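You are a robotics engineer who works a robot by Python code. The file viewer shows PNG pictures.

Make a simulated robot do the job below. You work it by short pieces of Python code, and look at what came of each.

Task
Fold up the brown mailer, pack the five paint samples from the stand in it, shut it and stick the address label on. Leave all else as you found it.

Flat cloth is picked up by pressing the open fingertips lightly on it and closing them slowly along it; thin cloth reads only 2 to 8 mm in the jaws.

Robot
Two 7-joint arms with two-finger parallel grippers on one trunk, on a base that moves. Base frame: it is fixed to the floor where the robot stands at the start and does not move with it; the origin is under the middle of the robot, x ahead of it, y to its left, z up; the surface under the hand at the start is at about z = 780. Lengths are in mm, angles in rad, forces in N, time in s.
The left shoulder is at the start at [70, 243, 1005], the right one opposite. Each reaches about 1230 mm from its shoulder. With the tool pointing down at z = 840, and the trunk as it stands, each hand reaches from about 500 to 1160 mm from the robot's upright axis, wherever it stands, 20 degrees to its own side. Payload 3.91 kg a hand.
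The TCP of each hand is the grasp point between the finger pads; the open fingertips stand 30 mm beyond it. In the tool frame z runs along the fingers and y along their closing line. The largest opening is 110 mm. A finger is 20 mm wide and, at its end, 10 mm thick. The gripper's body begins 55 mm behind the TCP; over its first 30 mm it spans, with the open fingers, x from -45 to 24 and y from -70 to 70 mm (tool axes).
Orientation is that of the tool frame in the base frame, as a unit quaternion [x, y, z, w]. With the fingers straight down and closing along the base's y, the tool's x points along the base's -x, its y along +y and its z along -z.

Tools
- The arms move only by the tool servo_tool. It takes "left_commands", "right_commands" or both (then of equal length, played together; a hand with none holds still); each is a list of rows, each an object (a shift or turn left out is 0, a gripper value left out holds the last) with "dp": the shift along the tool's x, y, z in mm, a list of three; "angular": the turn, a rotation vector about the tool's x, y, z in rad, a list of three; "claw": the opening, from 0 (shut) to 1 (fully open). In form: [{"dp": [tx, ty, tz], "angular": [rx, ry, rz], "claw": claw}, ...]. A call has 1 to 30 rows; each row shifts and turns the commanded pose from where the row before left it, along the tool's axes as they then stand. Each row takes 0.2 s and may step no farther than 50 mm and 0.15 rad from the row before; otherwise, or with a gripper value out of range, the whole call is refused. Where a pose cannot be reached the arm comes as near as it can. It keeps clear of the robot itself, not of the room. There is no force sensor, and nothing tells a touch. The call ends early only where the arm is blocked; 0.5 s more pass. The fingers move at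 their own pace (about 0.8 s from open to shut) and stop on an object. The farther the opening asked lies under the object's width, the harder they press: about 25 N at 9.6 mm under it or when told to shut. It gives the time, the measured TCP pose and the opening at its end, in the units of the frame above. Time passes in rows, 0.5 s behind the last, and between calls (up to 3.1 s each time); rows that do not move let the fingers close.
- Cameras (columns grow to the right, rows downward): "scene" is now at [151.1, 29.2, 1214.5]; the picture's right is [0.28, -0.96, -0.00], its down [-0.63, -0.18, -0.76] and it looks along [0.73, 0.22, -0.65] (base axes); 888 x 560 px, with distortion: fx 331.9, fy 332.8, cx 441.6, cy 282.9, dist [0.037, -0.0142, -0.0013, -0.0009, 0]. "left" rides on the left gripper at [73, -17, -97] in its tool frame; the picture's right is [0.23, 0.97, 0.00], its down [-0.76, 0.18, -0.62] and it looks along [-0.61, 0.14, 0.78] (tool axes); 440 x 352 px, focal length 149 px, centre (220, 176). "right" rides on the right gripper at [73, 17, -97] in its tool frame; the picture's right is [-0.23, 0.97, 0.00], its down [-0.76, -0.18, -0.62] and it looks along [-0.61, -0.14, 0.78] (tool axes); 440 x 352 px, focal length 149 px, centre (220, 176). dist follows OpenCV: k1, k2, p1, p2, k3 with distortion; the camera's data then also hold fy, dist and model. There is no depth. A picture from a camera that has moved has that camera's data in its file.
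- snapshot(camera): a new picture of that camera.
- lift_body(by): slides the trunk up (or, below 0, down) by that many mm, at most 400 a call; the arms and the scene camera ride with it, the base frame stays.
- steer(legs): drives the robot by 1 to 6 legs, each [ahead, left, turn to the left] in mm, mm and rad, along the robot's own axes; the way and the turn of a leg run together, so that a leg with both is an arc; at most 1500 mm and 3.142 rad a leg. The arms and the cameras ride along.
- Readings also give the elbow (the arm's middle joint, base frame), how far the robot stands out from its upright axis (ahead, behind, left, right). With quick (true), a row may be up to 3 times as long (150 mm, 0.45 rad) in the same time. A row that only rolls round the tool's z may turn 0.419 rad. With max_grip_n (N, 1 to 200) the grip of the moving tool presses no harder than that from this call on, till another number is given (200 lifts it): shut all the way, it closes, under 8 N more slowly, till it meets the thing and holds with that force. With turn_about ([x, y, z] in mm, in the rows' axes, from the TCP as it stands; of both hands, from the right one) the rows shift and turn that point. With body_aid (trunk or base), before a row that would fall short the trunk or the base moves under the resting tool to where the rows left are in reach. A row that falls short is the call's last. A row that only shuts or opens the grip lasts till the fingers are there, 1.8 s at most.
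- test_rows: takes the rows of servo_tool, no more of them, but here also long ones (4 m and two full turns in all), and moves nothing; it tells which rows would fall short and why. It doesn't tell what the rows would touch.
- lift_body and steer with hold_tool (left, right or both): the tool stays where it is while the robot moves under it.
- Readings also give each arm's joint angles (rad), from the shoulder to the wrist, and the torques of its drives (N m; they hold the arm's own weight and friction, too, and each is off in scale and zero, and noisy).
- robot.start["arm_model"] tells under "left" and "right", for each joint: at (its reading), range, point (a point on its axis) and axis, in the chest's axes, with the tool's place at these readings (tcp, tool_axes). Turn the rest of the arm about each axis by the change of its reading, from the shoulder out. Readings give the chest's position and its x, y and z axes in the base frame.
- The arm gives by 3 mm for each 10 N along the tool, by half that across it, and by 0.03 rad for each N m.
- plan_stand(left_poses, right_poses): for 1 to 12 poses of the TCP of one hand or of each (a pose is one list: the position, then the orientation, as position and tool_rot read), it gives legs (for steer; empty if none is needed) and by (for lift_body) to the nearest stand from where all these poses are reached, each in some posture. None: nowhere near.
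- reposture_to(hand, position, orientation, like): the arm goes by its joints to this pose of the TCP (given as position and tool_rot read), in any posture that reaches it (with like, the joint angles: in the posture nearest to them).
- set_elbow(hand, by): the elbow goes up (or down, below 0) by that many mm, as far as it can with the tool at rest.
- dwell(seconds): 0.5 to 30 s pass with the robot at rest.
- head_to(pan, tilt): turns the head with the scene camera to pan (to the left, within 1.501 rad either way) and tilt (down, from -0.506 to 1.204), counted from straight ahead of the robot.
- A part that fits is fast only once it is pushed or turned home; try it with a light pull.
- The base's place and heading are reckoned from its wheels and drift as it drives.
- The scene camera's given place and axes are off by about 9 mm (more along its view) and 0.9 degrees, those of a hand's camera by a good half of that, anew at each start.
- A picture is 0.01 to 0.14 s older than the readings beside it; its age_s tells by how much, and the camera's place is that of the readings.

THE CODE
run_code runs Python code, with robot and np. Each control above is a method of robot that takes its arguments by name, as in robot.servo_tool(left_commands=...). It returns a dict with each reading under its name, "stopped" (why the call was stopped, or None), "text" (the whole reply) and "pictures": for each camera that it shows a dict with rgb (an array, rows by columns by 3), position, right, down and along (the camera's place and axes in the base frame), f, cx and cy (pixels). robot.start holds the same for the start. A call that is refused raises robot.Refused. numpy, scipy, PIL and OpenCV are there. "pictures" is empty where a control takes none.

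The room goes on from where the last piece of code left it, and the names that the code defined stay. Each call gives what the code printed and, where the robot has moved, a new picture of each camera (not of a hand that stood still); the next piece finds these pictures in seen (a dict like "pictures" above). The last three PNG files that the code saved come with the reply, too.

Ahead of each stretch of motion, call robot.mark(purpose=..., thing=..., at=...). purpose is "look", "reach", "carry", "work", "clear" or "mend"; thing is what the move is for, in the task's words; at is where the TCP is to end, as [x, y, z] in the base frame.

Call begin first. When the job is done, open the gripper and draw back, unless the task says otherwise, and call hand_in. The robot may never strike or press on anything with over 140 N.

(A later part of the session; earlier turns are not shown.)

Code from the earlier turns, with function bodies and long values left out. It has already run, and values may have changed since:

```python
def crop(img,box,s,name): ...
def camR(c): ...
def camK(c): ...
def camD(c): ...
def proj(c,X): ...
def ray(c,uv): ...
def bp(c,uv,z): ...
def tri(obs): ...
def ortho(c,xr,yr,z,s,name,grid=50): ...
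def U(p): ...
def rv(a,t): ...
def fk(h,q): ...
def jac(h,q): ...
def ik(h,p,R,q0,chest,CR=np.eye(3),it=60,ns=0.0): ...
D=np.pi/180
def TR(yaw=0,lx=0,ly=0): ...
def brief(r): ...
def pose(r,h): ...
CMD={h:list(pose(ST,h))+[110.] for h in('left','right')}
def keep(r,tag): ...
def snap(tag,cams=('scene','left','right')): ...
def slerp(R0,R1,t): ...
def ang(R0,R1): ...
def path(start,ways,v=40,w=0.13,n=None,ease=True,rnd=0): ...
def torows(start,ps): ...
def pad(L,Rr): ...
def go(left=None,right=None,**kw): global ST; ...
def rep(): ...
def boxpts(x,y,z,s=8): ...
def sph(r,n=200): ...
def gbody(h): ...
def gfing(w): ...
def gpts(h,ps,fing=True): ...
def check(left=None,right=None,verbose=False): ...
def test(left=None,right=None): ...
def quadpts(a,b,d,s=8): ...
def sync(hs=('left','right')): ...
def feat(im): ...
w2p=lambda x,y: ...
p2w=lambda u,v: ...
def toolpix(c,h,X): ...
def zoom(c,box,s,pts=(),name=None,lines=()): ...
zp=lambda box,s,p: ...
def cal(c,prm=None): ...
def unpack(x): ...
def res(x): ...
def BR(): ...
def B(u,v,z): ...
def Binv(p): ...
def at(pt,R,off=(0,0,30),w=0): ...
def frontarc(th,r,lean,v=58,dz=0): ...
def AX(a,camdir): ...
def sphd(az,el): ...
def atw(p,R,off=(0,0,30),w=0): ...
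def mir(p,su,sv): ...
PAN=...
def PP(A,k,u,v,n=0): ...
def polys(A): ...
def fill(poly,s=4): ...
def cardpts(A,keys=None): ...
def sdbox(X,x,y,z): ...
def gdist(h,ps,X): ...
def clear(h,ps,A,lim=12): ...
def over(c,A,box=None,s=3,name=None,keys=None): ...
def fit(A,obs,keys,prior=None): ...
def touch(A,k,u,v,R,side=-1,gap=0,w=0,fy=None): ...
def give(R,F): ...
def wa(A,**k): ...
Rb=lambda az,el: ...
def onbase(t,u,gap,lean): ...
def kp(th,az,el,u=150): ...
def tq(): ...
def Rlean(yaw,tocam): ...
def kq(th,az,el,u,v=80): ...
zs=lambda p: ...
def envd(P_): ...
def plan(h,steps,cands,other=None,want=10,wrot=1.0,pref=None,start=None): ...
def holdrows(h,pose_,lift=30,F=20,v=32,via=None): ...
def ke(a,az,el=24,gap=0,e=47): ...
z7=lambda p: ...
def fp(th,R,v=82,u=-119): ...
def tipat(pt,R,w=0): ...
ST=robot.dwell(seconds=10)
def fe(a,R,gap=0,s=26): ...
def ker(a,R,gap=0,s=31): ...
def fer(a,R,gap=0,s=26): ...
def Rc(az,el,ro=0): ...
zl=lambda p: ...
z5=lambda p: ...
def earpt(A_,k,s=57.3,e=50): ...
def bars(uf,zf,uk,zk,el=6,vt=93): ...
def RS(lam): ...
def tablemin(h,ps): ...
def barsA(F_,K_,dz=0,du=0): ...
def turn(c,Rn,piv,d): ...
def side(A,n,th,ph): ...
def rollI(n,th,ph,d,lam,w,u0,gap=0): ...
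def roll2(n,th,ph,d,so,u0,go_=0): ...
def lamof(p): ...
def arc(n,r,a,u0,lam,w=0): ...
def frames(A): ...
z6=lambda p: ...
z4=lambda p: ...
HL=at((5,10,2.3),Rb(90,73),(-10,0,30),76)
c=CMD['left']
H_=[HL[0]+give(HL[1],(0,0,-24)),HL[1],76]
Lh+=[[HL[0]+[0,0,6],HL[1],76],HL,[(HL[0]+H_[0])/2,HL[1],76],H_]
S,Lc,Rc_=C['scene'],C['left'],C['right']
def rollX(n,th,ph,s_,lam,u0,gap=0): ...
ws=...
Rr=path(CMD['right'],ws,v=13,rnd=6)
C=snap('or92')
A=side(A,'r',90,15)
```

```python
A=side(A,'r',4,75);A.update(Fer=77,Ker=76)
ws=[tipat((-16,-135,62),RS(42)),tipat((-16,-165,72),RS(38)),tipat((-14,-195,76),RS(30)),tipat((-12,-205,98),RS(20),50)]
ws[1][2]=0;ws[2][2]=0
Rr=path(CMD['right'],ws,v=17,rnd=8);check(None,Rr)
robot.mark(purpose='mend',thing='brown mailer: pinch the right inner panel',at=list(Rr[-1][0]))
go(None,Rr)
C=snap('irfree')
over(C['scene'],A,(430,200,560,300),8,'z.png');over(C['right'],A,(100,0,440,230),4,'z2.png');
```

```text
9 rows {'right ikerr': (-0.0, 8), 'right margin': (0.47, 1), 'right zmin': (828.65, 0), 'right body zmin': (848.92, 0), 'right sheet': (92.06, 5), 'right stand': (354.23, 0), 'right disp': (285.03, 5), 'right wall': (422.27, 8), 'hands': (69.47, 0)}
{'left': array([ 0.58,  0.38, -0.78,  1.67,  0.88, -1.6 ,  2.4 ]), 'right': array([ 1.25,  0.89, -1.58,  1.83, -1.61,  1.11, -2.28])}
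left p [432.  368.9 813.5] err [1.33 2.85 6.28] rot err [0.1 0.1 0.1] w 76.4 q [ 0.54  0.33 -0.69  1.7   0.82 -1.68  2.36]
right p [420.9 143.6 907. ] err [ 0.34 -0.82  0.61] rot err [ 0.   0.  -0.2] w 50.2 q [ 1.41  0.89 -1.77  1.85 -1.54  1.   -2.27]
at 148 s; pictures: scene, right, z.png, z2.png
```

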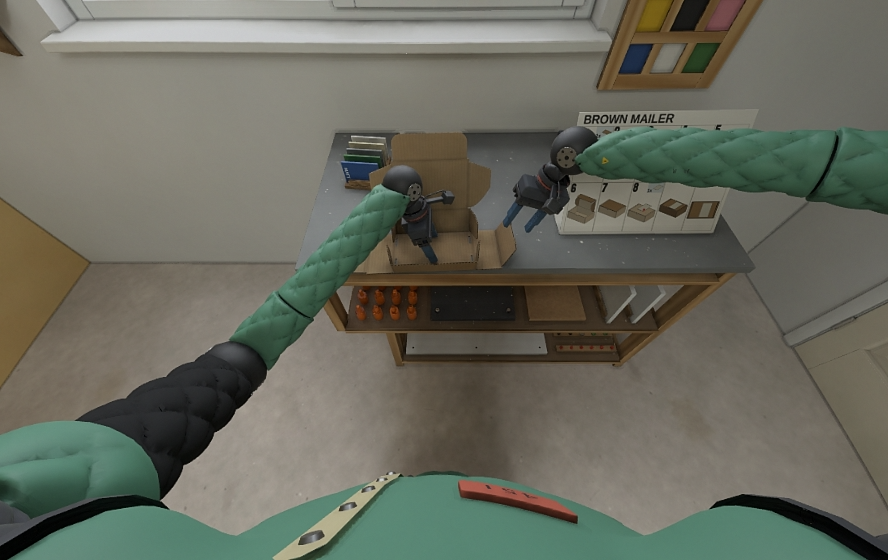

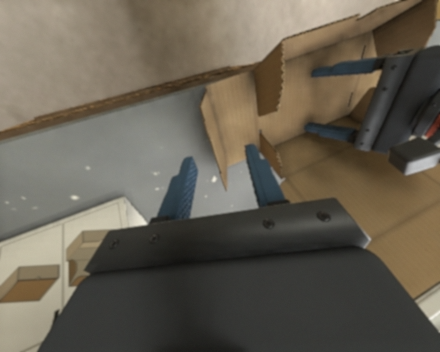

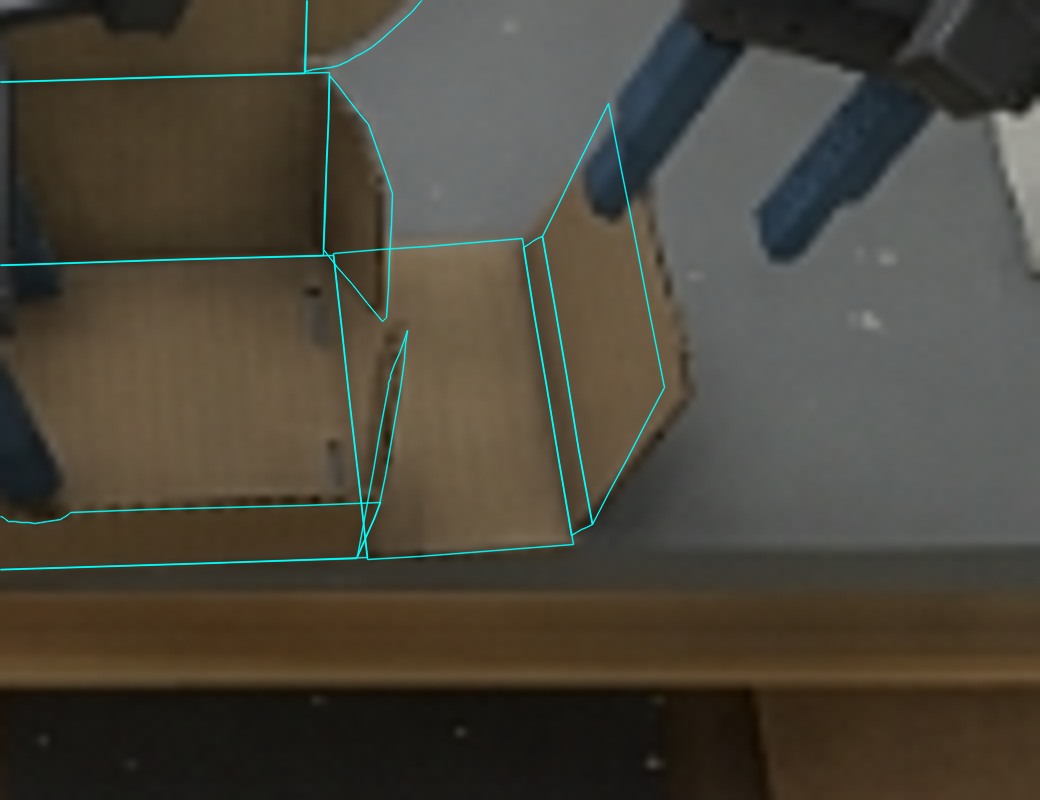

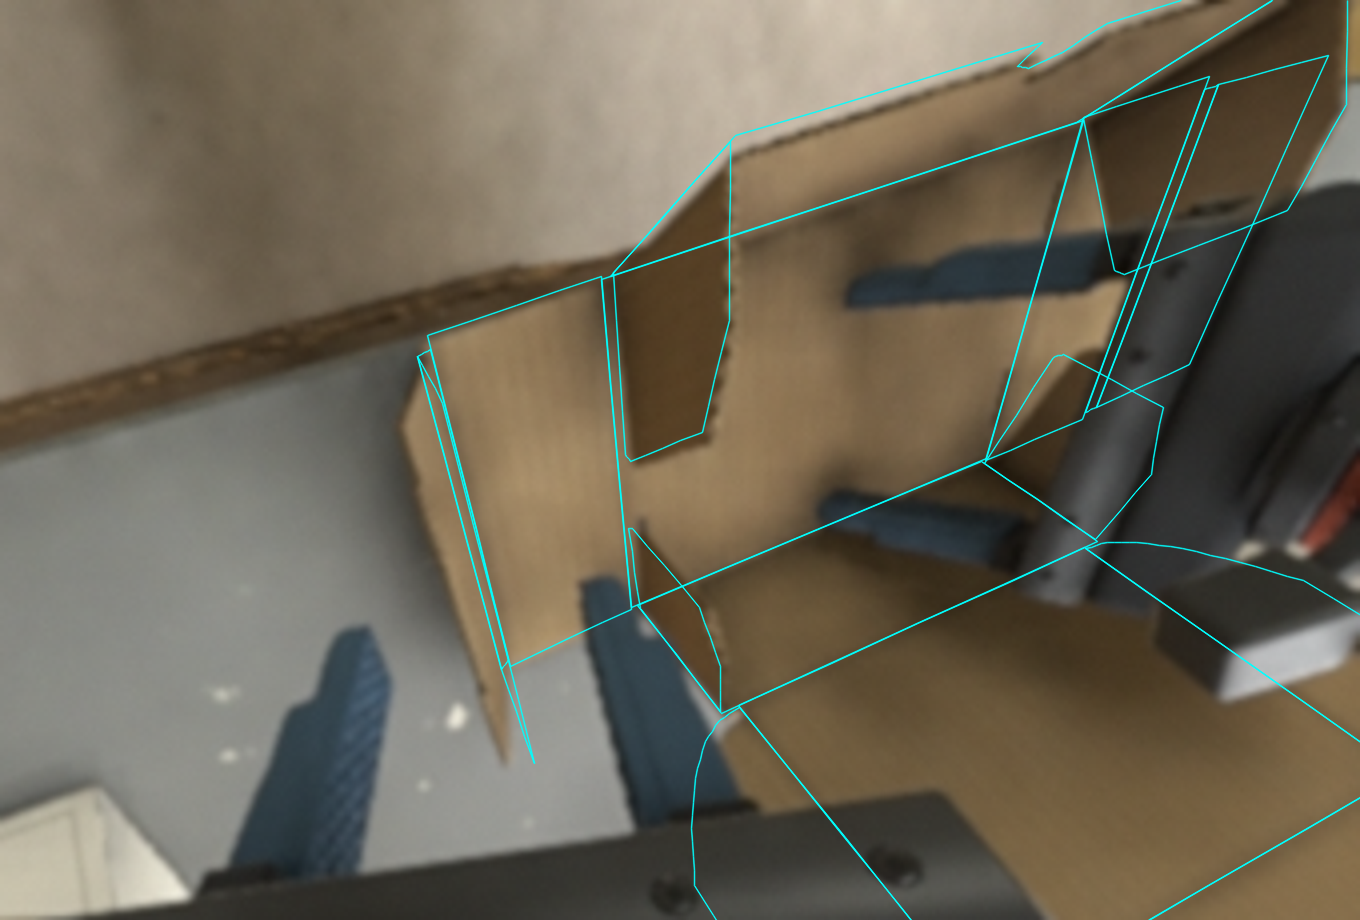

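```python
z8=lambda p:zp((430,200),8,p)
A['or']=2;A['sr']=A['ir']=33
fit(A,[(C['right'],'ir',-61,-250,z4((403,428))),(C['right'],'ir',61,-250,z4((507,765))),(C['scene'],'ir',-61,-250,z8((692,396))),(C['right'],'or',-67.5,-175.5,z4((428,337))),(C['scene'],'or',-67.5,-175.5,z8((574,544)))],['or','sr','ir'])
def pinch(n,th,ph,d,u0,w,split=0.5):
    s=1 if n=='l' else -1;A_=wa(A,**{'o'+n:th,'s'+n:ph*split,'i'+n:ph*(1-split)})
    R=BR()@TR(0,0,s*(90-th-ph));return [PP(A_,'i'+n,u0,s*(183.5+d))-R@[0,0,30],R,w]
th0=A['or'];ph0=A['sr']+A['ir']
for u0 in(-12,-25,-35):
  for ph in(0,8):
    Rr=[pinch('r',th,ph0+(ph-ph0)*th/91,24,u0,0) for th in(50,70,80,91)];print(u0,ph,end=' ');check(None,Rr)
```

```text
{'or': 4.1, 'sr': 21.9, 'ir': 45.8} res [-0.2 -3.6 -0.   0.6  0.  -0.3 -0.3 -0.5 -0.2  0. ]
-12 0 4 rows {'right ikerr': (-0.0, 3), 'right margin': (0.68, 3), 'right zmin': (861.91, 0), 'right body zmin': (935.84, 0), 'right sheet': (144.83, 0), 'right stand': (293.48, 3), 'right disp': (318.15, 0), 'right wall': (425.4, 0), 'hands': (6.04, 3)}
{'left': array([ 0.56,  0.35, -0.74,  1.67,  0.85, -1.64,  2.37]), 'right': array([ 1.45,  0.6 , -1.8 ,  1.81, -1.75,  1.32, -1.94])}
-12 8 4 rows {'right ikerr': (-0.0, 3), 'right margin': (0.59, 3), 'right zmin': (863.03, 0), 'right body zmin': (942.35, 0), 'right sheet': (153.27, 0), 'right stand': (281.38, 3), 'right disp': (323.53, 0), 'right wall': (426.17, 0), 'hands': (0.5, 3)}
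{'left': array([ 0.56,  0.35, -0.74,  1.67,  0.85, -1.64,  2.37]), 'right': array([ 1.48,  0.54, -1.85,  1.78, -1.77,  1.42, -1.88])}
-25 0 4 rows {'right ikerr': (-0.0, 3), 'right margin': (0.66, 1), 'right zmin': (861.91, 0), 'right body zmin': (935.84, 0), 'right sheet': (151.73, 0), 'right stand': (303.17, 3), 'right disp': (328.94, 0), 'right wall': (438.38, 0), 'hands': (6.45, 3)}
{'left': array([ 0.56,  0.35, -0.74,  1.67,  0.85, -1.64,  2.37]), 'right': array([ 1.45,  0.61, -1.8 ,  1.84, -1.76,  1.33, -1.91])}
-25 8 4 rows {'right ikerr': (-0.0, 3), 'right margin': (0.58, 3), 'right zmin': (863.03, 0), 'right body zmin': (942.35, 0), 'right sheet': (160.07, 0), 'right stand': (291.47, 3), 'right disp': (334.15, 0), 'right wall': (439.16, 0), 'hands': (2.17, 3)}
{'left': array([ 0.56,  0.35, -0.74,  1.67,  0.85, -1.64,  2.37]), 'right': array([ 1.48,  0.55, -1.86,  1.82, -1.78,  1.42, -1.86])}
-35 0 4 rows {'right ikerr': (-0.0, 3), 'right margin': (0.63, 0), 'right zmin': (861.91, 0), 'right body zmin': (935.84, 0), 'right sheet': (157.36, 0), 'right stand': (310.79, 3), 'right disp': (337.35, 0), 'right wall': (448.37, 0), 'hands': (6.05, 3)}
{'left': array([ 0.56,  0.35, -0.74,  1.67,  0.85, -1.64,  2.37]), 'right': array([ 1.44,  0.62, -1.81,  1.86, -1.77,  1.33, -1.9 ])}
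-35 8 4 rows {'right ikerr': (-0.0, 3), 'right margin': (0.58, 3), 'right zmin': (863.03, 0), 'right body zmin': (942.35, 0), 'right sheet': (165.57, 0), 'right stand': (299.38, 3), 'right disp': (342.43, 0), 'right wall': (449.15, 0), 'hands': (0.5, 3)}
{'left': array([ 0.56,  0.35, -0.74,  1.67,  0.85, -1.64,  2.37]), 'right': array([ 1.48,  0.55, -1.86,  1.84, -1.78,  1.43, -1.84])}
at 148 s; pictures: none, as the robot has not moved
```

```python
A['Kel']=88
HL2=at((5,10,2.3),Rb(90,63),(-10,0,30),76);H2=[HL2[0]+give(HL2[1],(0,0,-26)),HL2[1],76]
print(clear('left',HL2,A,15))
g0=pinch('r',th0,ph0,24,-16,44)
Rr=path(CMD['right'],[(g0[0]-g0[1][:,2]*45,g0[1],48),g0],v=18,rnd=6)
print([clear('right',p,A,9) for p in Rr])
Rr+=[[g0[0],g0[1],w_] for w_ in(25,8,0,0,0)]
up=[pinch('r',th,ph,24,-16,0) for th,ph in[(12,63),(25,54),(40,42),(55,30),(68,19),(80,9),(90.5,0)]]
Rr2=path(Rr[-1],up,v=12)
Lh=path(CMD['left'],[H2],n=6)
check(Lh,Rr+Rr2);test(Lh,Rr+Rr2)
```

```text
{'f:base': 1.9, 'f:K': 13.8}
[{}, {}, {}, {}, {}, {}]
24 rows {'left ikerr': (-0.0, 23), 'left margin': (0.35, 0), 'left zmin': (775.41, 2), 'left body zmin': (835.35, 23), 'left sheet': (303.0, 0), 'left stand': (178.2, 5), 'left disp': (436.85, 0), 'left wall': (424.19, 0), 'right ikerr': (-0.0, 23), 'right margin': (0.63, 23), 'right zmin': (803.86, 5), 'right body zmin': (872.75, 5), 'right sheet': (93.82, 5), 'right stand': (297.58, 23), 'right disp': (290.84, 0), 'right wall': (423.32, 0), 'hands': (18.73, 23)}
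{'left': array([ 0.54,  0.41, -0.73,  1.69,  1.  , -1.47,  2.37]), 'right': array([ 1.38,  0.62, -1.72,  1.82, -1.79,  1.37, -1.95])}
every row is in reach
at 148 s; pictures: scene
```

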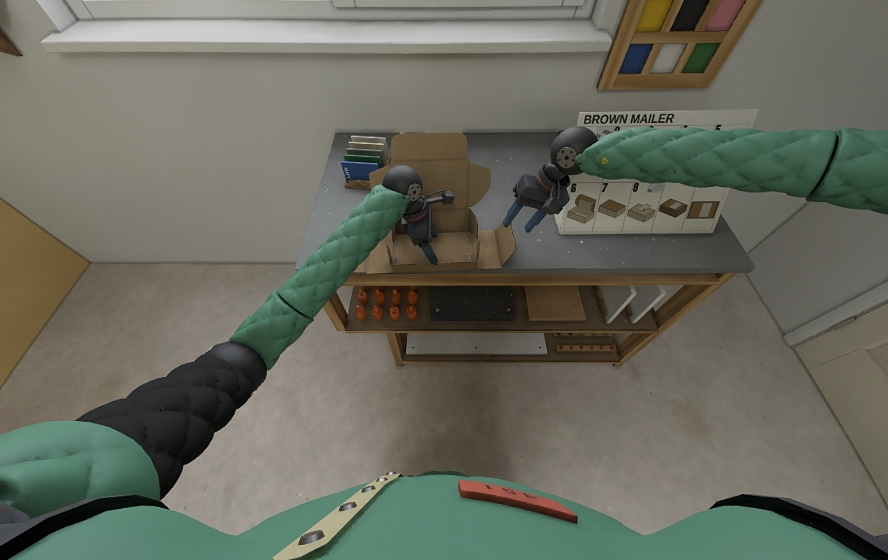

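```python
c=CMD['left'];pm,Rm=pose(ST,'left');piv=c[0]+c[1]@[-10,0,30];Rn=rv(c[1][:,1]*np.sign(-c[1][0,1]),10*D)@c[1]
print(Rn[:,2],c[1][:,2])
Lh=path(c,[turn(c,Rn,piv,(0,-0.5,0))],n=6)
def pin2(th,ph,w=0):
    p=pinch('r',th,ph,24,-16,w);rad=BR()@np.array([0,-np.cos(th*D),np.sin(th*D)]);p[0]=p[0]-rad*1.5*min(1,th/50);return p
Rr2=path(Rr[-1],[pin2(*k) for k in[(12,63),(25,54),(40,42),(55,30)]],v=10)
robot.mark(purpose='work',thing='brown mailer: raise the right wall by its inner panel',at=list(Rr2[-1][0]))
go(Lh,Rr+Rr2,max_grip_n=30)
C=snap('pin55');A=side(A,'r',55,30)
over(C['scene'],A,(400,190,560,300),7,'z.png');over(C['right'],A,(100,0,440,230),4,'z2.png');
```

```text
[ 0.   -0.45 -0.89] [ 0.   -0.29 -0.96]
left p [431.2 372.7 814. ] err [0.58 1.65 7.12] rot err [-0.1 -0.1  0.1] w 76.4 q [ 0.48  0.33 -0.61  1.7   0.92 -1.58  2.29]
right p [413.2 204.5 898.6] err [-1.06 -1.48  2.33] rot err [-1.1 -0.5  0. ] w 2.4 q [ 1.49  0.72 -1.87  1.86 -1.72  1.19 -2.  ]
at 153 s; pictures: scene, right, left, z.png, z2.png
```

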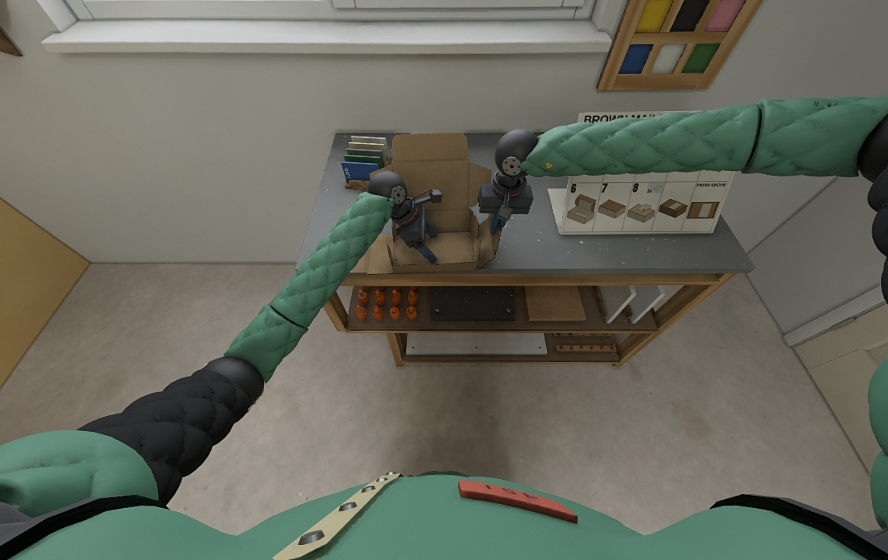

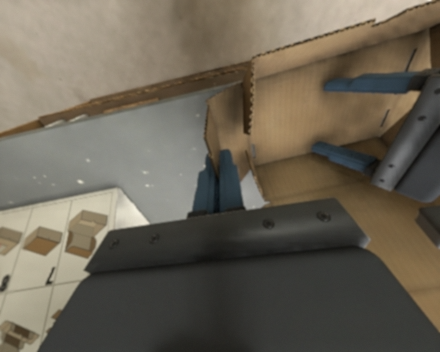

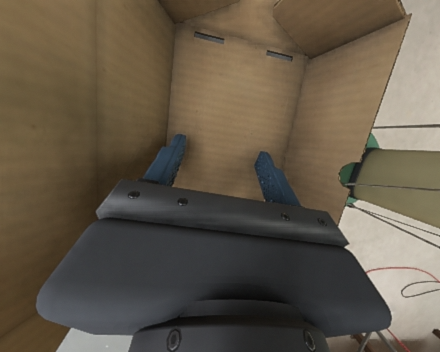

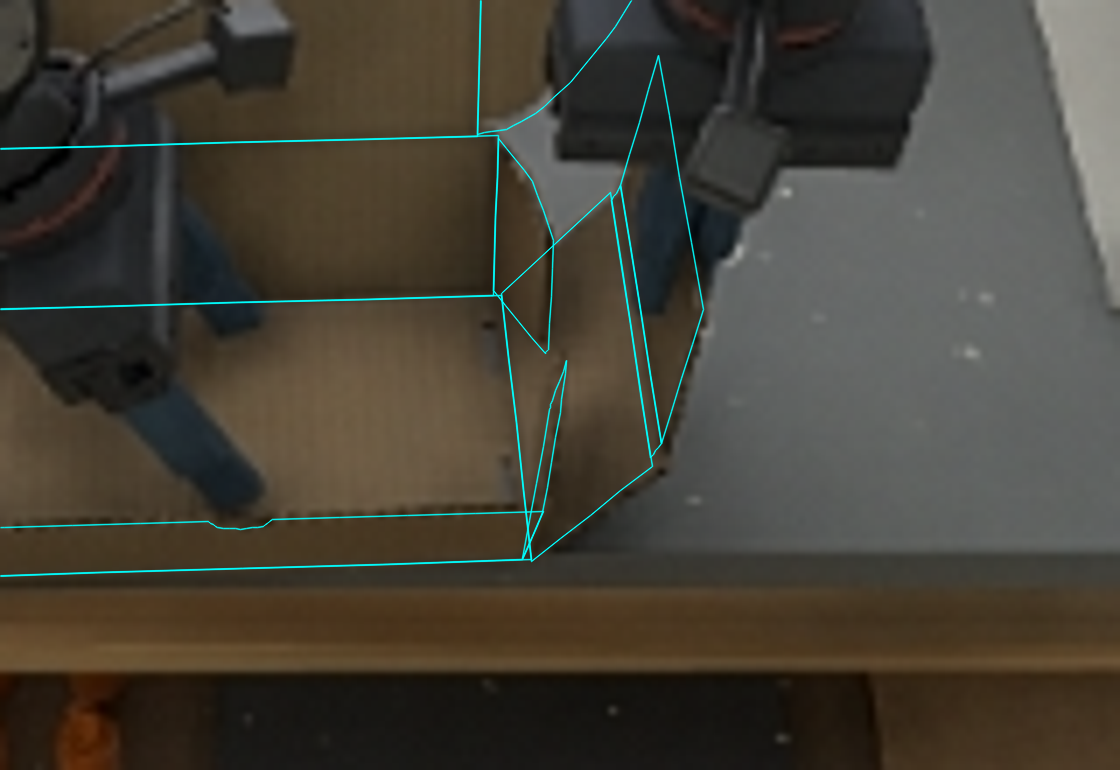

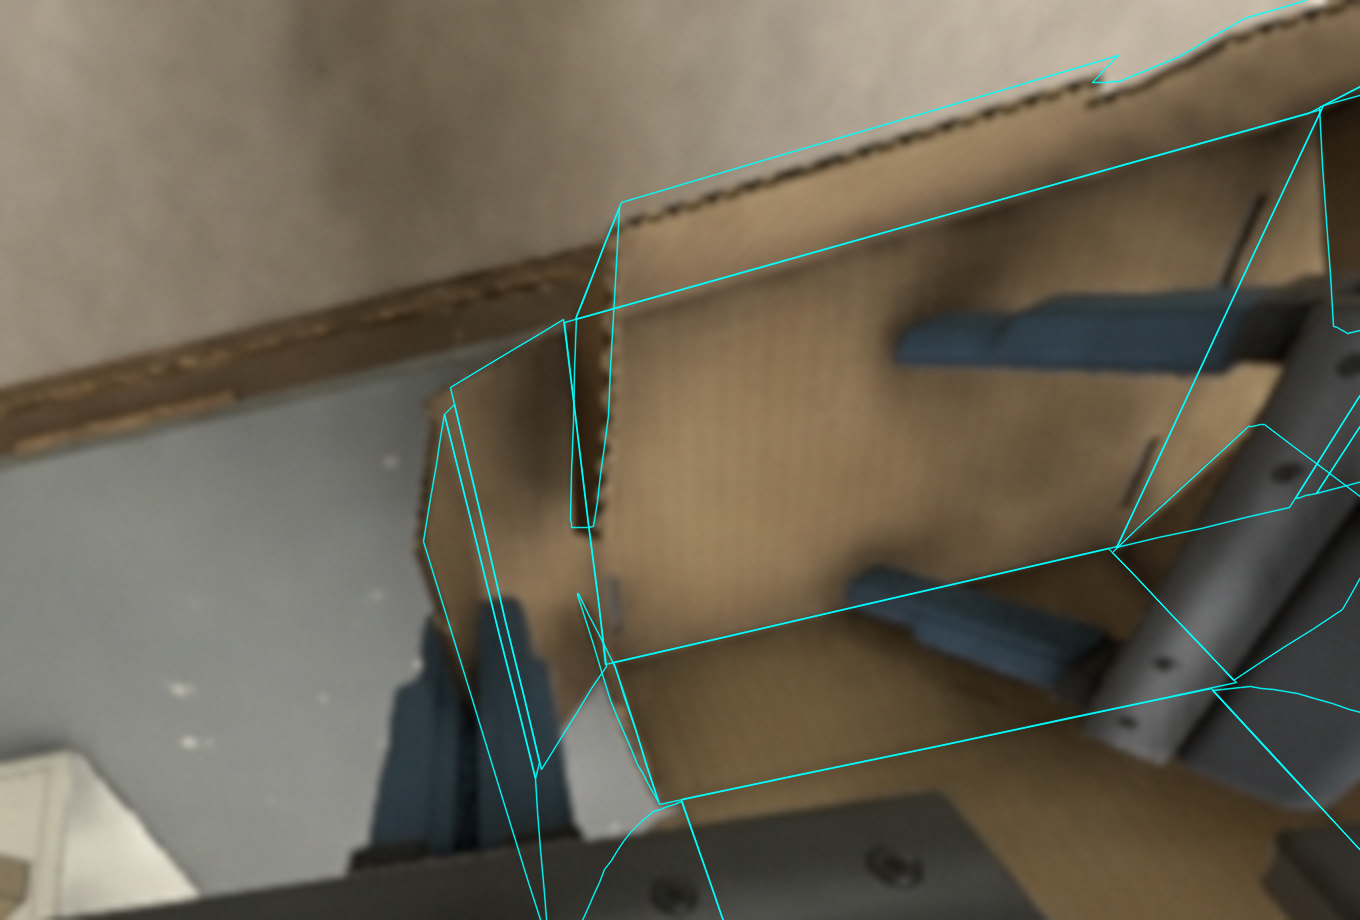

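```python
import inspect
C=snap('a')
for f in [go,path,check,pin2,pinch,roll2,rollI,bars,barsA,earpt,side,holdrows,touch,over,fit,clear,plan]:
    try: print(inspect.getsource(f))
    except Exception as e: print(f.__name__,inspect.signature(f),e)
print(A)
```

```text
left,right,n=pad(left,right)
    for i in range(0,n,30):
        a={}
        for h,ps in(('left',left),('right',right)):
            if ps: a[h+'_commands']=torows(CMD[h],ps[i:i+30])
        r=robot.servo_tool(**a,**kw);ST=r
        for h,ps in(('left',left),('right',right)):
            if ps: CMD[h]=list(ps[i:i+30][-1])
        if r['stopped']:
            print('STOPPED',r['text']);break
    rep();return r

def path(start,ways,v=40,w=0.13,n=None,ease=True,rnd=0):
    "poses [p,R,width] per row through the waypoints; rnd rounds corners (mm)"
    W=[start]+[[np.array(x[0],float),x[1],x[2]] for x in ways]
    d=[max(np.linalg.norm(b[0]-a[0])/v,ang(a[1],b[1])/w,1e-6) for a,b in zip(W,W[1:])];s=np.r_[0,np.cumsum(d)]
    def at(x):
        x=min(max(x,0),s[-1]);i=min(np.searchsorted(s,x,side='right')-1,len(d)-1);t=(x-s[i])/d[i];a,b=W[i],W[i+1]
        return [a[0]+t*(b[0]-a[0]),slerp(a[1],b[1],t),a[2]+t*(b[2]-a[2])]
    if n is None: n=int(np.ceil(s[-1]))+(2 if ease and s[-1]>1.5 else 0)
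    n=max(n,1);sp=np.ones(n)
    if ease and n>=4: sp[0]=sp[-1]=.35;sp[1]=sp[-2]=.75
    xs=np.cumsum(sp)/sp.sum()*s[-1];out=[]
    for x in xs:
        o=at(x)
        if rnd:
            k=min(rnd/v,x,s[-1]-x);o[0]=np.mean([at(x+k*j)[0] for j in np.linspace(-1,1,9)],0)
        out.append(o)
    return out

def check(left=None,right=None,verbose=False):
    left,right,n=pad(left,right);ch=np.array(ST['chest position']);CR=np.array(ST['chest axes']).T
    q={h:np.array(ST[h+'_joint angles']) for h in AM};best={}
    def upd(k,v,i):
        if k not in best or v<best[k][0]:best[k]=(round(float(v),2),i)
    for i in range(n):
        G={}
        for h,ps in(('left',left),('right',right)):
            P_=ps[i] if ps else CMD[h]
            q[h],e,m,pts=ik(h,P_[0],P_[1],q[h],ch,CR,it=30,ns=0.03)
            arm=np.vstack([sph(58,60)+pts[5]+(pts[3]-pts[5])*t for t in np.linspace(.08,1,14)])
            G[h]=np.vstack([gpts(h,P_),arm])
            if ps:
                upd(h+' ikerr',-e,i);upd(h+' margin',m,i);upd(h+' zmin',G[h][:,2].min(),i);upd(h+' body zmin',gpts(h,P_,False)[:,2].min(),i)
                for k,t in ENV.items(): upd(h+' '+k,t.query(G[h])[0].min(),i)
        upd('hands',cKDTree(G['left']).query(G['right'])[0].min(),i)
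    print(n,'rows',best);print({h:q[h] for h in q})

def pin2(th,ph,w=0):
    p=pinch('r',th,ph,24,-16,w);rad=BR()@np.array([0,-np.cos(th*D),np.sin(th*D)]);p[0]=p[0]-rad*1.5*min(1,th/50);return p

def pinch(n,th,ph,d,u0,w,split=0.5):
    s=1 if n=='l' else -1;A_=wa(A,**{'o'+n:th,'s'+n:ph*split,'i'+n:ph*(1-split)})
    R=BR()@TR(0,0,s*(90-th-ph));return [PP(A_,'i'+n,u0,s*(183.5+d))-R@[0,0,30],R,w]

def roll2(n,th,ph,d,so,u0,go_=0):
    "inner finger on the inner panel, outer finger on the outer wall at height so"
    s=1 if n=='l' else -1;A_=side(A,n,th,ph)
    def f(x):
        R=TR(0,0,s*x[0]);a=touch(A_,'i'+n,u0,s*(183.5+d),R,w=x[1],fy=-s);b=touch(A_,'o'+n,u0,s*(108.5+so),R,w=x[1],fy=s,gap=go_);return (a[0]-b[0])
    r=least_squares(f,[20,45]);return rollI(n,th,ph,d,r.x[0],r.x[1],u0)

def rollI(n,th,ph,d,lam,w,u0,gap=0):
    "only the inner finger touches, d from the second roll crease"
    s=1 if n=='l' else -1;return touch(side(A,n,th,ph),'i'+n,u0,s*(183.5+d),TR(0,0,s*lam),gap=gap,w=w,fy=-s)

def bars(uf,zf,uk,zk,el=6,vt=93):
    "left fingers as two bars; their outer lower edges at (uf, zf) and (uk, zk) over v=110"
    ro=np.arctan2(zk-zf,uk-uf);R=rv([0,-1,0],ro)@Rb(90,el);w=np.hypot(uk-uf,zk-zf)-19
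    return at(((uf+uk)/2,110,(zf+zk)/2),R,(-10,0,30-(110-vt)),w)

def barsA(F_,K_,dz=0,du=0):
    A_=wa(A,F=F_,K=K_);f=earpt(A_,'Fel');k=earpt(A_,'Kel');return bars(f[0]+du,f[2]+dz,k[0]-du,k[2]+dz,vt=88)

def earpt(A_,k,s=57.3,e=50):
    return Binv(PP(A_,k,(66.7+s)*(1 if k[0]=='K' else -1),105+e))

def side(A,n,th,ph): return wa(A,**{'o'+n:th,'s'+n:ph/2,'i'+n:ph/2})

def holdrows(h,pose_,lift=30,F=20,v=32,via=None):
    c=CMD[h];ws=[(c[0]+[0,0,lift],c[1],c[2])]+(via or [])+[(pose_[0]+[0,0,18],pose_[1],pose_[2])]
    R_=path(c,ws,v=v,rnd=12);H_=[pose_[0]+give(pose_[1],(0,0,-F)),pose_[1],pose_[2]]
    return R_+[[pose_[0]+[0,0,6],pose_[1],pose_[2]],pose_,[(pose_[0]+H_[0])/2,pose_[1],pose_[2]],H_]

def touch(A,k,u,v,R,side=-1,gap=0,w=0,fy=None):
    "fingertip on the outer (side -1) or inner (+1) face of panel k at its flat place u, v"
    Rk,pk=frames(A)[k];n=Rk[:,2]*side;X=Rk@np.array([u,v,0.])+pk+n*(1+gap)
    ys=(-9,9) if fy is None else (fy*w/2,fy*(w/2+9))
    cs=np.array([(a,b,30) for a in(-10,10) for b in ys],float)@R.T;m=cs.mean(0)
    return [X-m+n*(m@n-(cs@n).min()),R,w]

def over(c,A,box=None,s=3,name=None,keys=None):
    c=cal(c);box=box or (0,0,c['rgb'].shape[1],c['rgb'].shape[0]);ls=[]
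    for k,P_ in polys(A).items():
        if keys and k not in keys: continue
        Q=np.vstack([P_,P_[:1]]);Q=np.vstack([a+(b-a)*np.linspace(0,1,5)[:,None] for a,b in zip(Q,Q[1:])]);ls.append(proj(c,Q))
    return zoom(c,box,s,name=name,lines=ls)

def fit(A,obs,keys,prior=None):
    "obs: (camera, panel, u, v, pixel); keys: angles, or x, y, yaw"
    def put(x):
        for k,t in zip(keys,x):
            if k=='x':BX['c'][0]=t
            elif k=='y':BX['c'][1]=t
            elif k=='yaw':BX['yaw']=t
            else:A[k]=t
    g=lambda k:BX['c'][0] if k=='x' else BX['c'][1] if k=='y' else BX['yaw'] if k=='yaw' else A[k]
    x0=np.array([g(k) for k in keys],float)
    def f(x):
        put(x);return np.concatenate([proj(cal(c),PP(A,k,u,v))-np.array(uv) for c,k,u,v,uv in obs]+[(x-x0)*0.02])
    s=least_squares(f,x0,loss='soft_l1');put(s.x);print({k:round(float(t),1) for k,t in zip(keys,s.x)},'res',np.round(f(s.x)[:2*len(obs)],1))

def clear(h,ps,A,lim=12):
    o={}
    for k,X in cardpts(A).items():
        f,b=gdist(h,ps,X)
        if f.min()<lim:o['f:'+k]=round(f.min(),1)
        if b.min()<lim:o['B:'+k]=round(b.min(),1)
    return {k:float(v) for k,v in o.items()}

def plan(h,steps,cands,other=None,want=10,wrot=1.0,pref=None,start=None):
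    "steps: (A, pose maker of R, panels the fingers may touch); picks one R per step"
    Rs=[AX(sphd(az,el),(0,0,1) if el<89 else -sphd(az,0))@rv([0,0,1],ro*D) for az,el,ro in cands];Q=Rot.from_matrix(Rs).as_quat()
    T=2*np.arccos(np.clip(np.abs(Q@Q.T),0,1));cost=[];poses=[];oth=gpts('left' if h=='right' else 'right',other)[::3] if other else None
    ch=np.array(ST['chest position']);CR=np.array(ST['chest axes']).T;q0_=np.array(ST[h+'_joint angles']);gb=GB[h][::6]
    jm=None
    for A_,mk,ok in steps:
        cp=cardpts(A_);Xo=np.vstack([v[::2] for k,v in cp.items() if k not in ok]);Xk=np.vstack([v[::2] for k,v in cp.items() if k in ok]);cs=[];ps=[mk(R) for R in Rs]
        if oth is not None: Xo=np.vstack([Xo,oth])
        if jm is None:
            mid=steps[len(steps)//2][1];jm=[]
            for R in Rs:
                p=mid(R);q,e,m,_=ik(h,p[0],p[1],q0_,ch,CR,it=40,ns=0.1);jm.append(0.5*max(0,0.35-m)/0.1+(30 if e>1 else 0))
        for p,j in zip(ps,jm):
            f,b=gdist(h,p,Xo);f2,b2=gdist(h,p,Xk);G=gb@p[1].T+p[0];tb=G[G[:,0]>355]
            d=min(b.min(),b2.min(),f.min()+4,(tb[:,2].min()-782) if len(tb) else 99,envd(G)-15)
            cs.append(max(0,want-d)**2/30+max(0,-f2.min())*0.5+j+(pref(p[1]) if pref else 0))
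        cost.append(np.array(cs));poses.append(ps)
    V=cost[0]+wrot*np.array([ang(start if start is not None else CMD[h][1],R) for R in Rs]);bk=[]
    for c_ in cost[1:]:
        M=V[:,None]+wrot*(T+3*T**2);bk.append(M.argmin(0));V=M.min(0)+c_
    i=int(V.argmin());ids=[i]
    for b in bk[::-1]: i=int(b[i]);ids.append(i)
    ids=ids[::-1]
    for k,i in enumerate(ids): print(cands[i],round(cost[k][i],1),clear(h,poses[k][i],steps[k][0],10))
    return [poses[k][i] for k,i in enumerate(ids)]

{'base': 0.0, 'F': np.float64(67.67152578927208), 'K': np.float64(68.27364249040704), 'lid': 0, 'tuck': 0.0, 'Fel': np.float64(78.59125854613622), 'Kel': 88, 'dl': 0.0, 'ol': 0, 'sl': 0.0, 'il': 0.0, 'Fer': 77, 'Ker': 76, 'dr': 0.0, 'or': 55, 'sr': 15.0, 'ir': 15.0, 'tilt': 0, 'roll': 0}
at 153 s; pictures: none, as the robot has not moved
```

```python
over(C['scene'],A,(250,150,750,500),2,'s.png')
over(C['left'],A,None,2,'l.png')
over(C['right'],A,None,2,'r.png')
print(PAN)
```

```text
{'base': (None, None, None, [(-66.7, -108.5), (66.7, -108.5), (66.7, 108.5), (-66.7, 108.5)]), 'F': ('base', (-66.7, 0), (0, 1, 0), [(-66.7, -105), (-135.3, -105), (-135.3, -11), (-127, -8), (-124, 0), (-127, 8), (-135.3, 11), (-135.3, 105), (-66.7, 105)]), 'K': ('base', (66.7, 0), (0, -1, 0), [(66.7, -105), (134.7, -105), (134.7, 105), (66.7, 105)]), 'lid': ('K', (134.7, 0), (0, -1, 0), [(134.7, -96.5), (264.5, -96.5), (264.5, 96.5), (134.7, 96.5)]), 'tuck': ('lid', (264.5, 0), (0, -1, 0), [(264.5, -92.5), (308, -92.5), (321, -87), (326.5, -74), (326.5, 74), (321, 87), (308, 92.5), (264.5, 92.5)]), 'Fel': ('F', (0, 105), (1, 0, 0), [(-69, 105), (-133.5, 105), (-131, 143), (-117, 167), (-72, 167), (-69, 164)]), 'Kel': ('K', (0, 105), (1, 0, 0), [(69, 105), (133.5, 105), (131, 143), (117, 167), (72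, 167), (69, 164)]), 'dl': ('lid', (0, 96.5), (1, 0, 0), [(135.5, 96.5), (137, 108), (143, 119), (155, 132), (172, 145), (191, 156.5), (238, 156.5), (258, 96.5)]), 'ol': ('base', (0, 108.5), (1, 0, 0), [(-67.5, 108.5), (67.5, 108.5), (67.5, 175.5), (-67.5, 175.5)]), 'sl': ('ol', (0, 175.5), (1, 0, 0), [(-63.5, 175.5), (63.5, 175.5), (63.5, 183.5), (-63.5, 183.5)]), 'il': ('sl', (0, 183.5), (1, 0, 0), [(-63.5, 183.5), (63.5, 183.5), (61, 250), (-61, 250)]), 'Fer': ('F', (0, -105), (-1, 0, 0), [(-69, -105), (-133.5, -105), (-131, -143), (-117, -167), (-72, -167), (-69, -164)]), 'Ker': ('K', (0, -105), (-1, 0, 0), [(69, -105), (133.5, -105), (131, -143), (117, -167), (72, -167), (69, -164)]), 'dr': ('lid', (0, -96.5), (-1, 0, 0), [(135.5, -96.5), (137, -108), (143, -119), (155, -132), (172, -145), (191, -156.5), (238, -156.5), (258, -96.5)]), 'or': ('base', (0, -108.5), (-1, 0, 0), [(-67.5, -108.5), (67.5, -108.5), (67.5, -175.5), (-67.5, -175.5)]), 'sr': ('or', (0, -175.5), (-1, 0, 0), [(-63.5, -175.5), (63.5, -175.5), (63.5, -183.5), (-63.5, -183.5)]), 'ir': ('sr', (0, -183.5), (-1, 0, 0), [(-63.5, -183.5), (63.5, -183.5), (61, -250), (-61, -250)])}
at 153 s; pictures: s.png, l.png, r.png
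```

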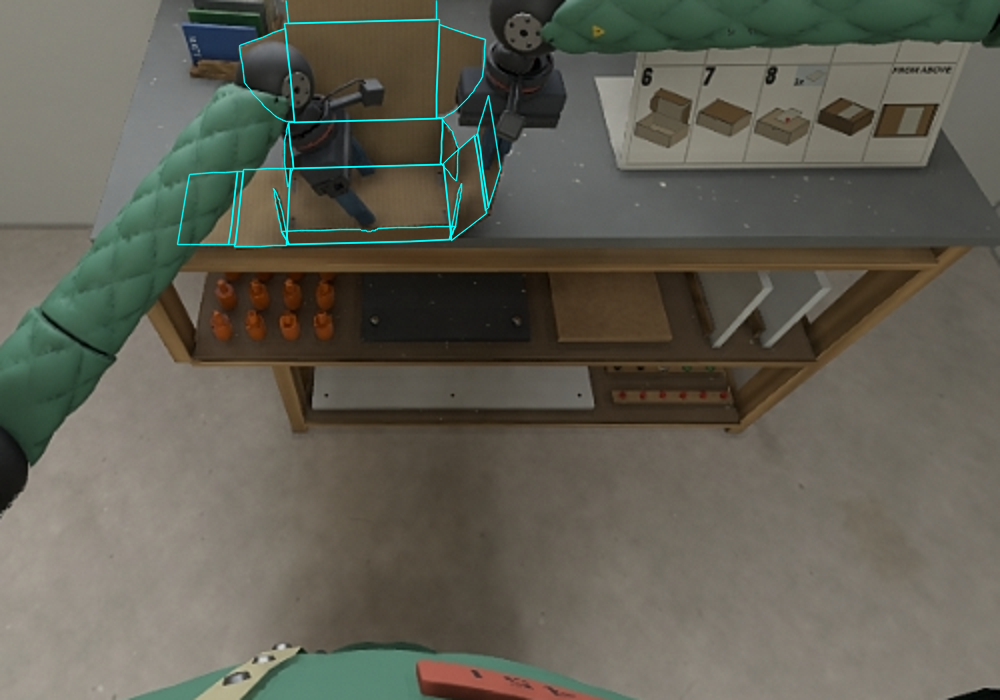

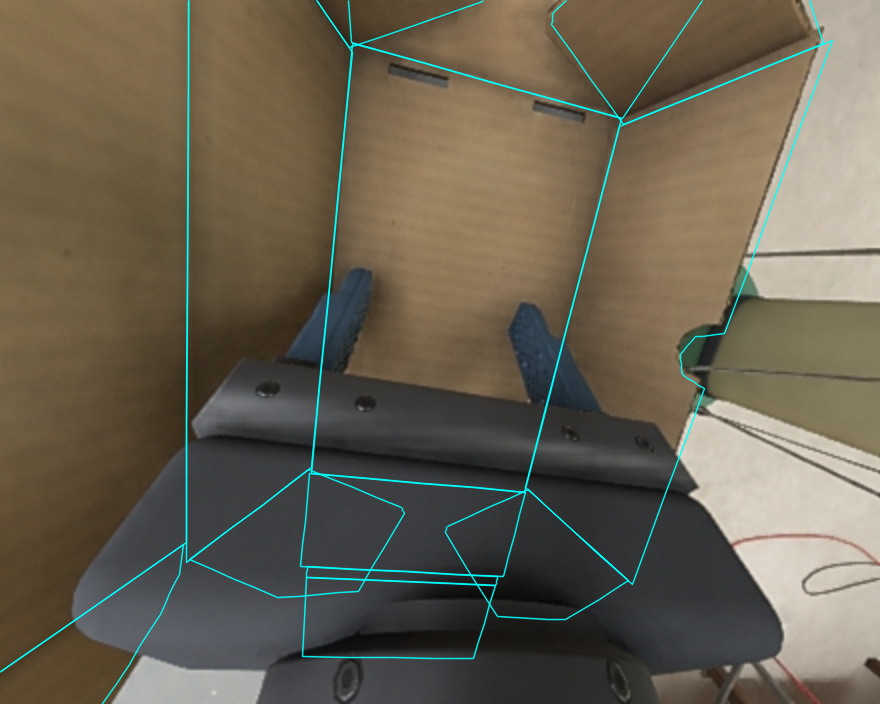

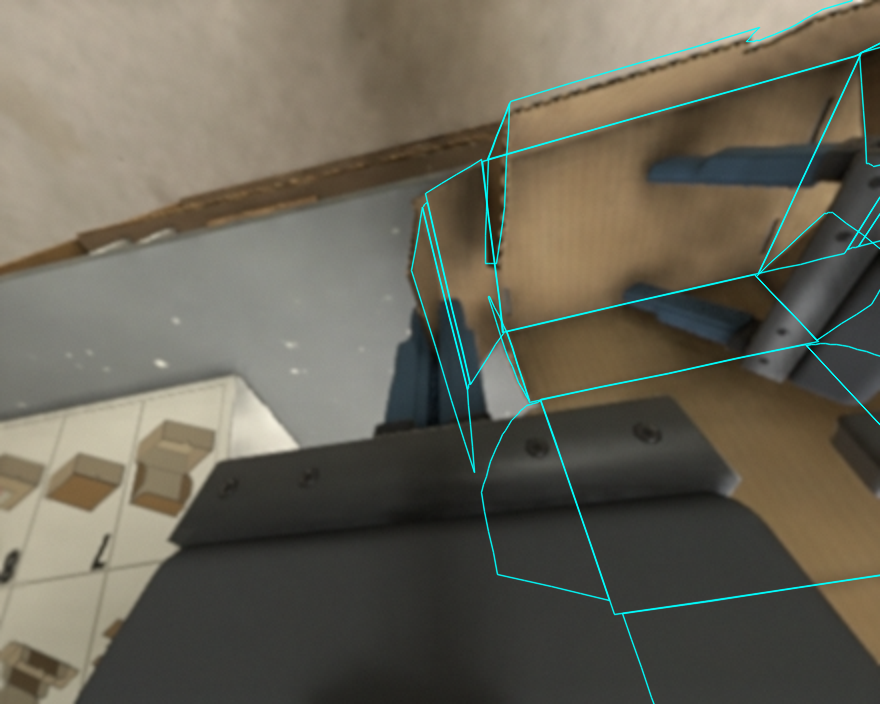

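```python
for fin in [(90.5,0),(95,-2),(97,-4),(97,-8)]:
    Rr=path(CMD['right'],[pin2(68,19),pin2(80,9),pin2(*fin)],v=12,w=0.08)
    print(fin,Rr[-1][0]);check(None,Rr)
    print(clear('right',Rr[-1],side(A,'r',*fin),15))
print(ST['right_joint angles'],ST['left_joint angles'])
print([k for k in ST])
```

```text
(90.5, 0) [412.53 252.07 908.8 ]
7 rows {'right ikerr': (-0.0, 6), 'right margin': (0.68, 2), 'right zmin': (866.94, 0), 'right body zmin': (946.82, 0), 'right sheet': (164.21, 0), 'right stand': (297.11, 6), 'right disp': (332.78, 0), 'right wall': (430.5, 0), 'hands': (15.45, 6)}
{'left': array([ 0.51,  0.38, -0.68,  1.68,  0.97, -1.52,  2.32]), 'right': array([ 1.44,  0.62, -1.79,  1.82, -1.76,  1.32, -1.93])}
{'f:ir': -0.0}
(95, -2) [412.24 260.05 908.46]
7 rows {'right ikerr': (-0.0, 6), 'right margin': (0.65, 6), 'right zmin': (867.18, 0), 'right body zmin': (947.13, 0), 'right sheet': (164.73, 0), 'right stand': (290.03, 6), 'right disp': (333.14, 0), 'right wall': (430.53, 0), 'hands': (5.07, 6)}
{'left': array([ 0.51,  0.38, -0.68,  1.68,  0.97, -1.52,  2.32]), 'right': array([ 1.45,  0.59, -1.81,  1.81, -1.77,  1.35, -1.91])}
{'f:ir': -0.1}
(97, -4) [412.15 262.46 908.21]
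7 rows {'right ikerr': (-0.0, 6), 'right margin': (0.65, 6), 'right zmin': (867.25, 0), 'right body zmin': (947.22, 0), 'right sheet': (164.89, 0), 'right stand': (288.58, 6), 'right disp': (333.25, 0), 'right wall': (430.53, 0), 'hands': (3.17, 6)}
{'left': array([ 0.51,  0.38, -0.68,  1.68,  0.97, -1.52,  2.32]), 'right': array([ 1.45,  0.58, -1.81,  1.81, -1.77,  1.35, -1.91])}
{'f:ir': -0.1}
(97, -8) [412.3  258.42 908.29]
7 rows {'right ikerr': (-0.0, 6), 'right margin': (0.68, 2), 'right zmin': (867.13, 0), 'right body zmin': (947.07, 0), 'right sheet': (164.62, 0), 'right stand': (294.67, 6), 'right disp': (333.07, 0), 'right wall': (430.52, 0), 'hands': (11.47, 6)}
{'left': array([ 0.51,  0.38, -0.68,  1.68,  0.97, -1.52,  2.32]), 'right': array([ 1.43,  0.62, -1.78,  1.82, -1.76,  1.3 , -1.94])}
{'f:ir': -0.2}
[1.485, 0.716, -1.869, 1.861, -1.723, 1.185, -2.004] [0.478, 0.333, -0.606, 1.702, 0.922, -1.585, 2.293]
['stopped', 'text', 't', 'left_position', 'left_tool_rot', 'left_width', 'left_joint angles', 'left_joint torques', 'left_elbow', 'right_position', 'right_tool_rot', 'right_width', 'right_joint angles', 'right_joint torques', 'right_elbow', "left joints allow a turn about the tool's z of", "right joints allow a turn about the tool's z of", 'trunk travel left (down, up)', 'robot x, y, heading', 'stands out', 'chest position', 'chest axes', 'head pan, tilt', 'pictures']
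at 153 s; pictures: none, as the robot has not moved
```

```python
fin=pin2(94,-5)
Rr=path(CMD['right'],[pin2(68,19),pin2(80,9),fin],v=12,w=0.08);check(None,Rr)
robot.mark(purpose='work',thing='right side wall of the mailer',at=[float(x) for x in fin[0]])
go(None,Rr)
A=side(A,'r',92,-3);A['Fer']=92;A['Ker']=92
C=snap('a')
over(C['scene'],A,(330,150,560,310),4,'s.png')
over(C['left'],A,None,2,'l.png')
over(C['right'],A,None,2,'r.png')
```

```text
7 rows {'right ikerr': (-0.0, 6), 'right margin': (0.68, 2), 'right zmin': (867.02, 0), 'right body zmin': (946.93, 0), 'right sheet': (164.39, 0), 'right stand': (296.89, 6), 'right disp': (332.9, 0), 'right wall': (430.51, 0), 'hands': (14.81, 6)}
{'left': array([ 0.51,  0.38, -0.68,  1.68,  0.97, -1.52,  2.32]), 'right': array([ 1.43,  0.62, -1.78,  1.82, -1.76,  1.3 , -1.94])}
left p [431.2 372.7 814. ] err [0.58 1.65 7.12] rot err [-0.1 -0.1 -0. ] w 76.4 q [ 0.48  0.33 -0.61  1.7   0.92 -1.58  2.29]
right p [411.  255.  913.3] err [-1.43  0.2   4.67] rot err [-0.2 -0.3  0. ] w 2.4 q [ 1.5   0.62 -1.86  1.85 -1.73  1.25 -1.92]
at 155 s; pictures: scene, right, s.png, l.png, r.png
```

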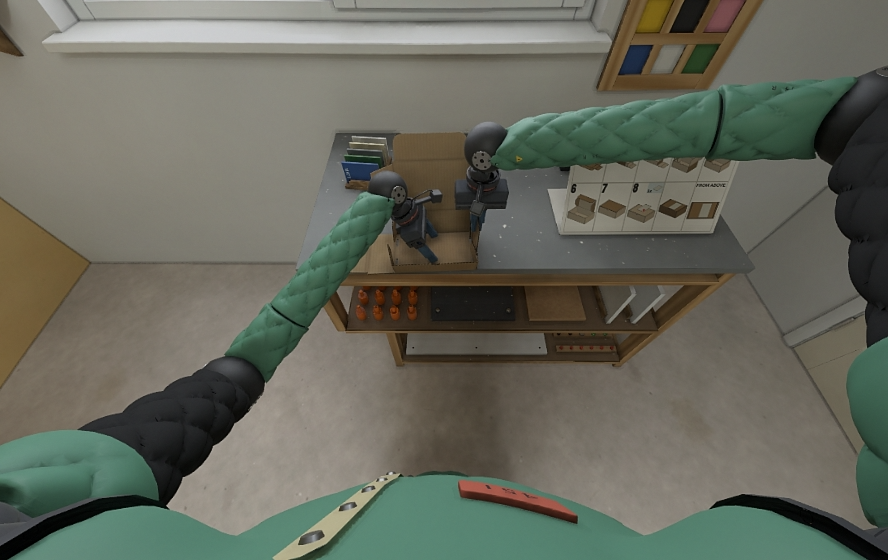

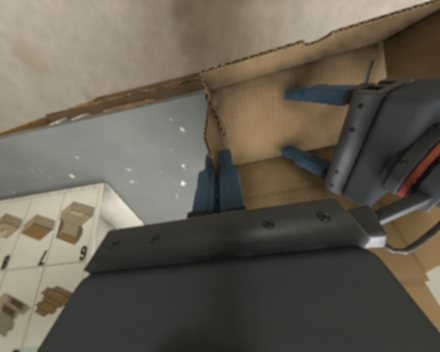

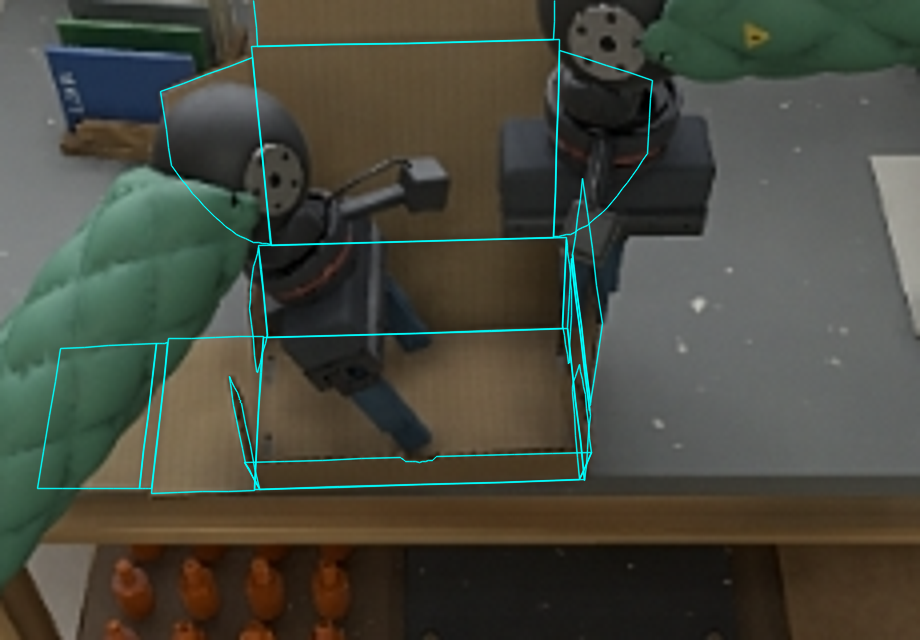

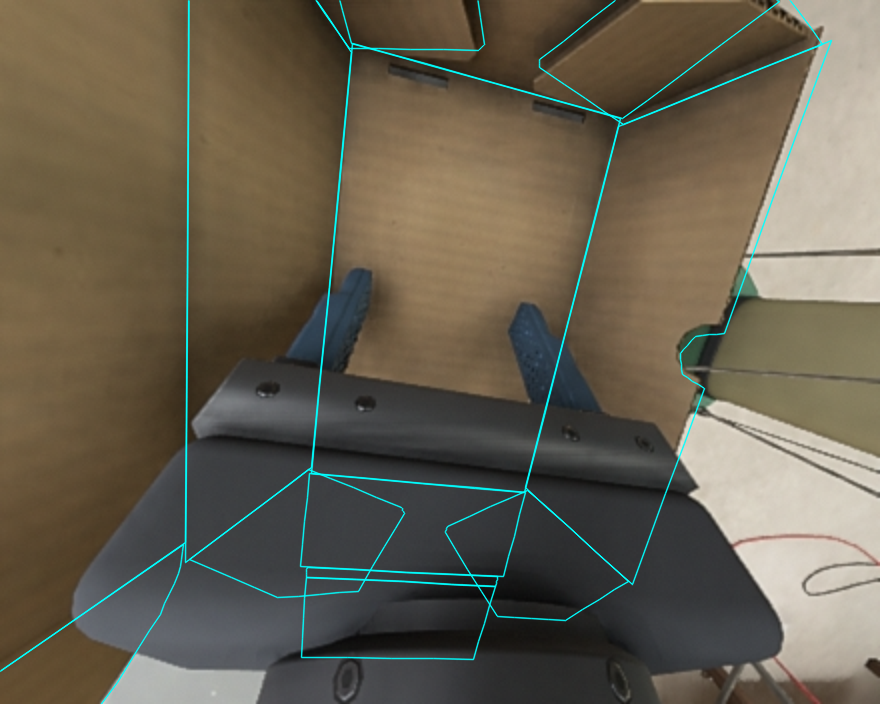

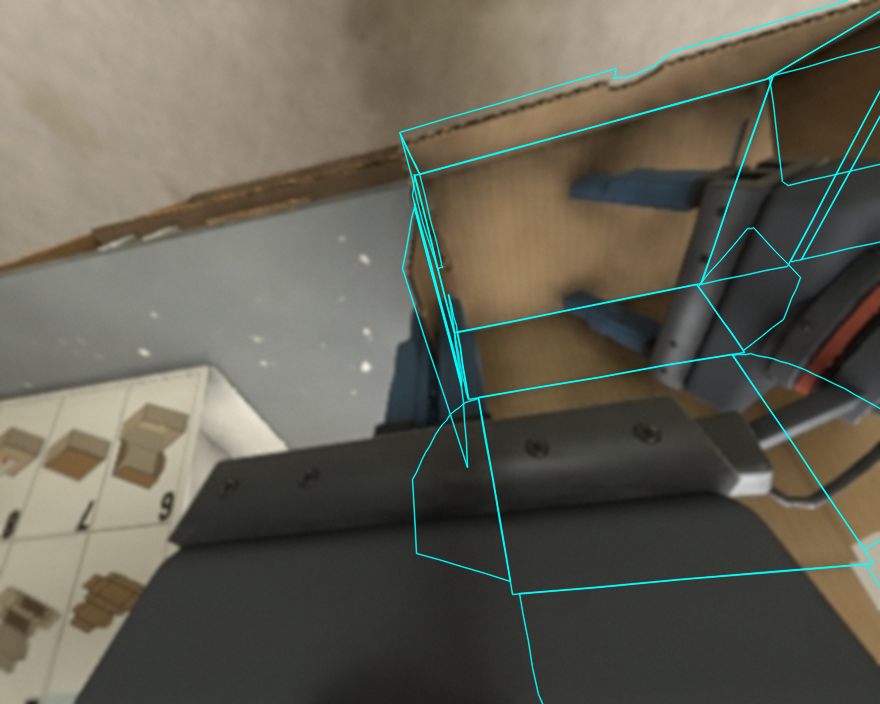

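```python
zoom(C['right'],(170,50,270,200),7,name='r.png')
zoom(C['left'],(150,0,440,100),4,name='l.png')
zoom(C['scene'],(440,170,520,285),8,name='s.png')
print(ST['right_joint torques'])
```

```text
[56.12, 3.29, 10.56, -0.48, -0.33, -0.94, 0.63]
at 155 s; pictures: r.png, l.png, s.png
```

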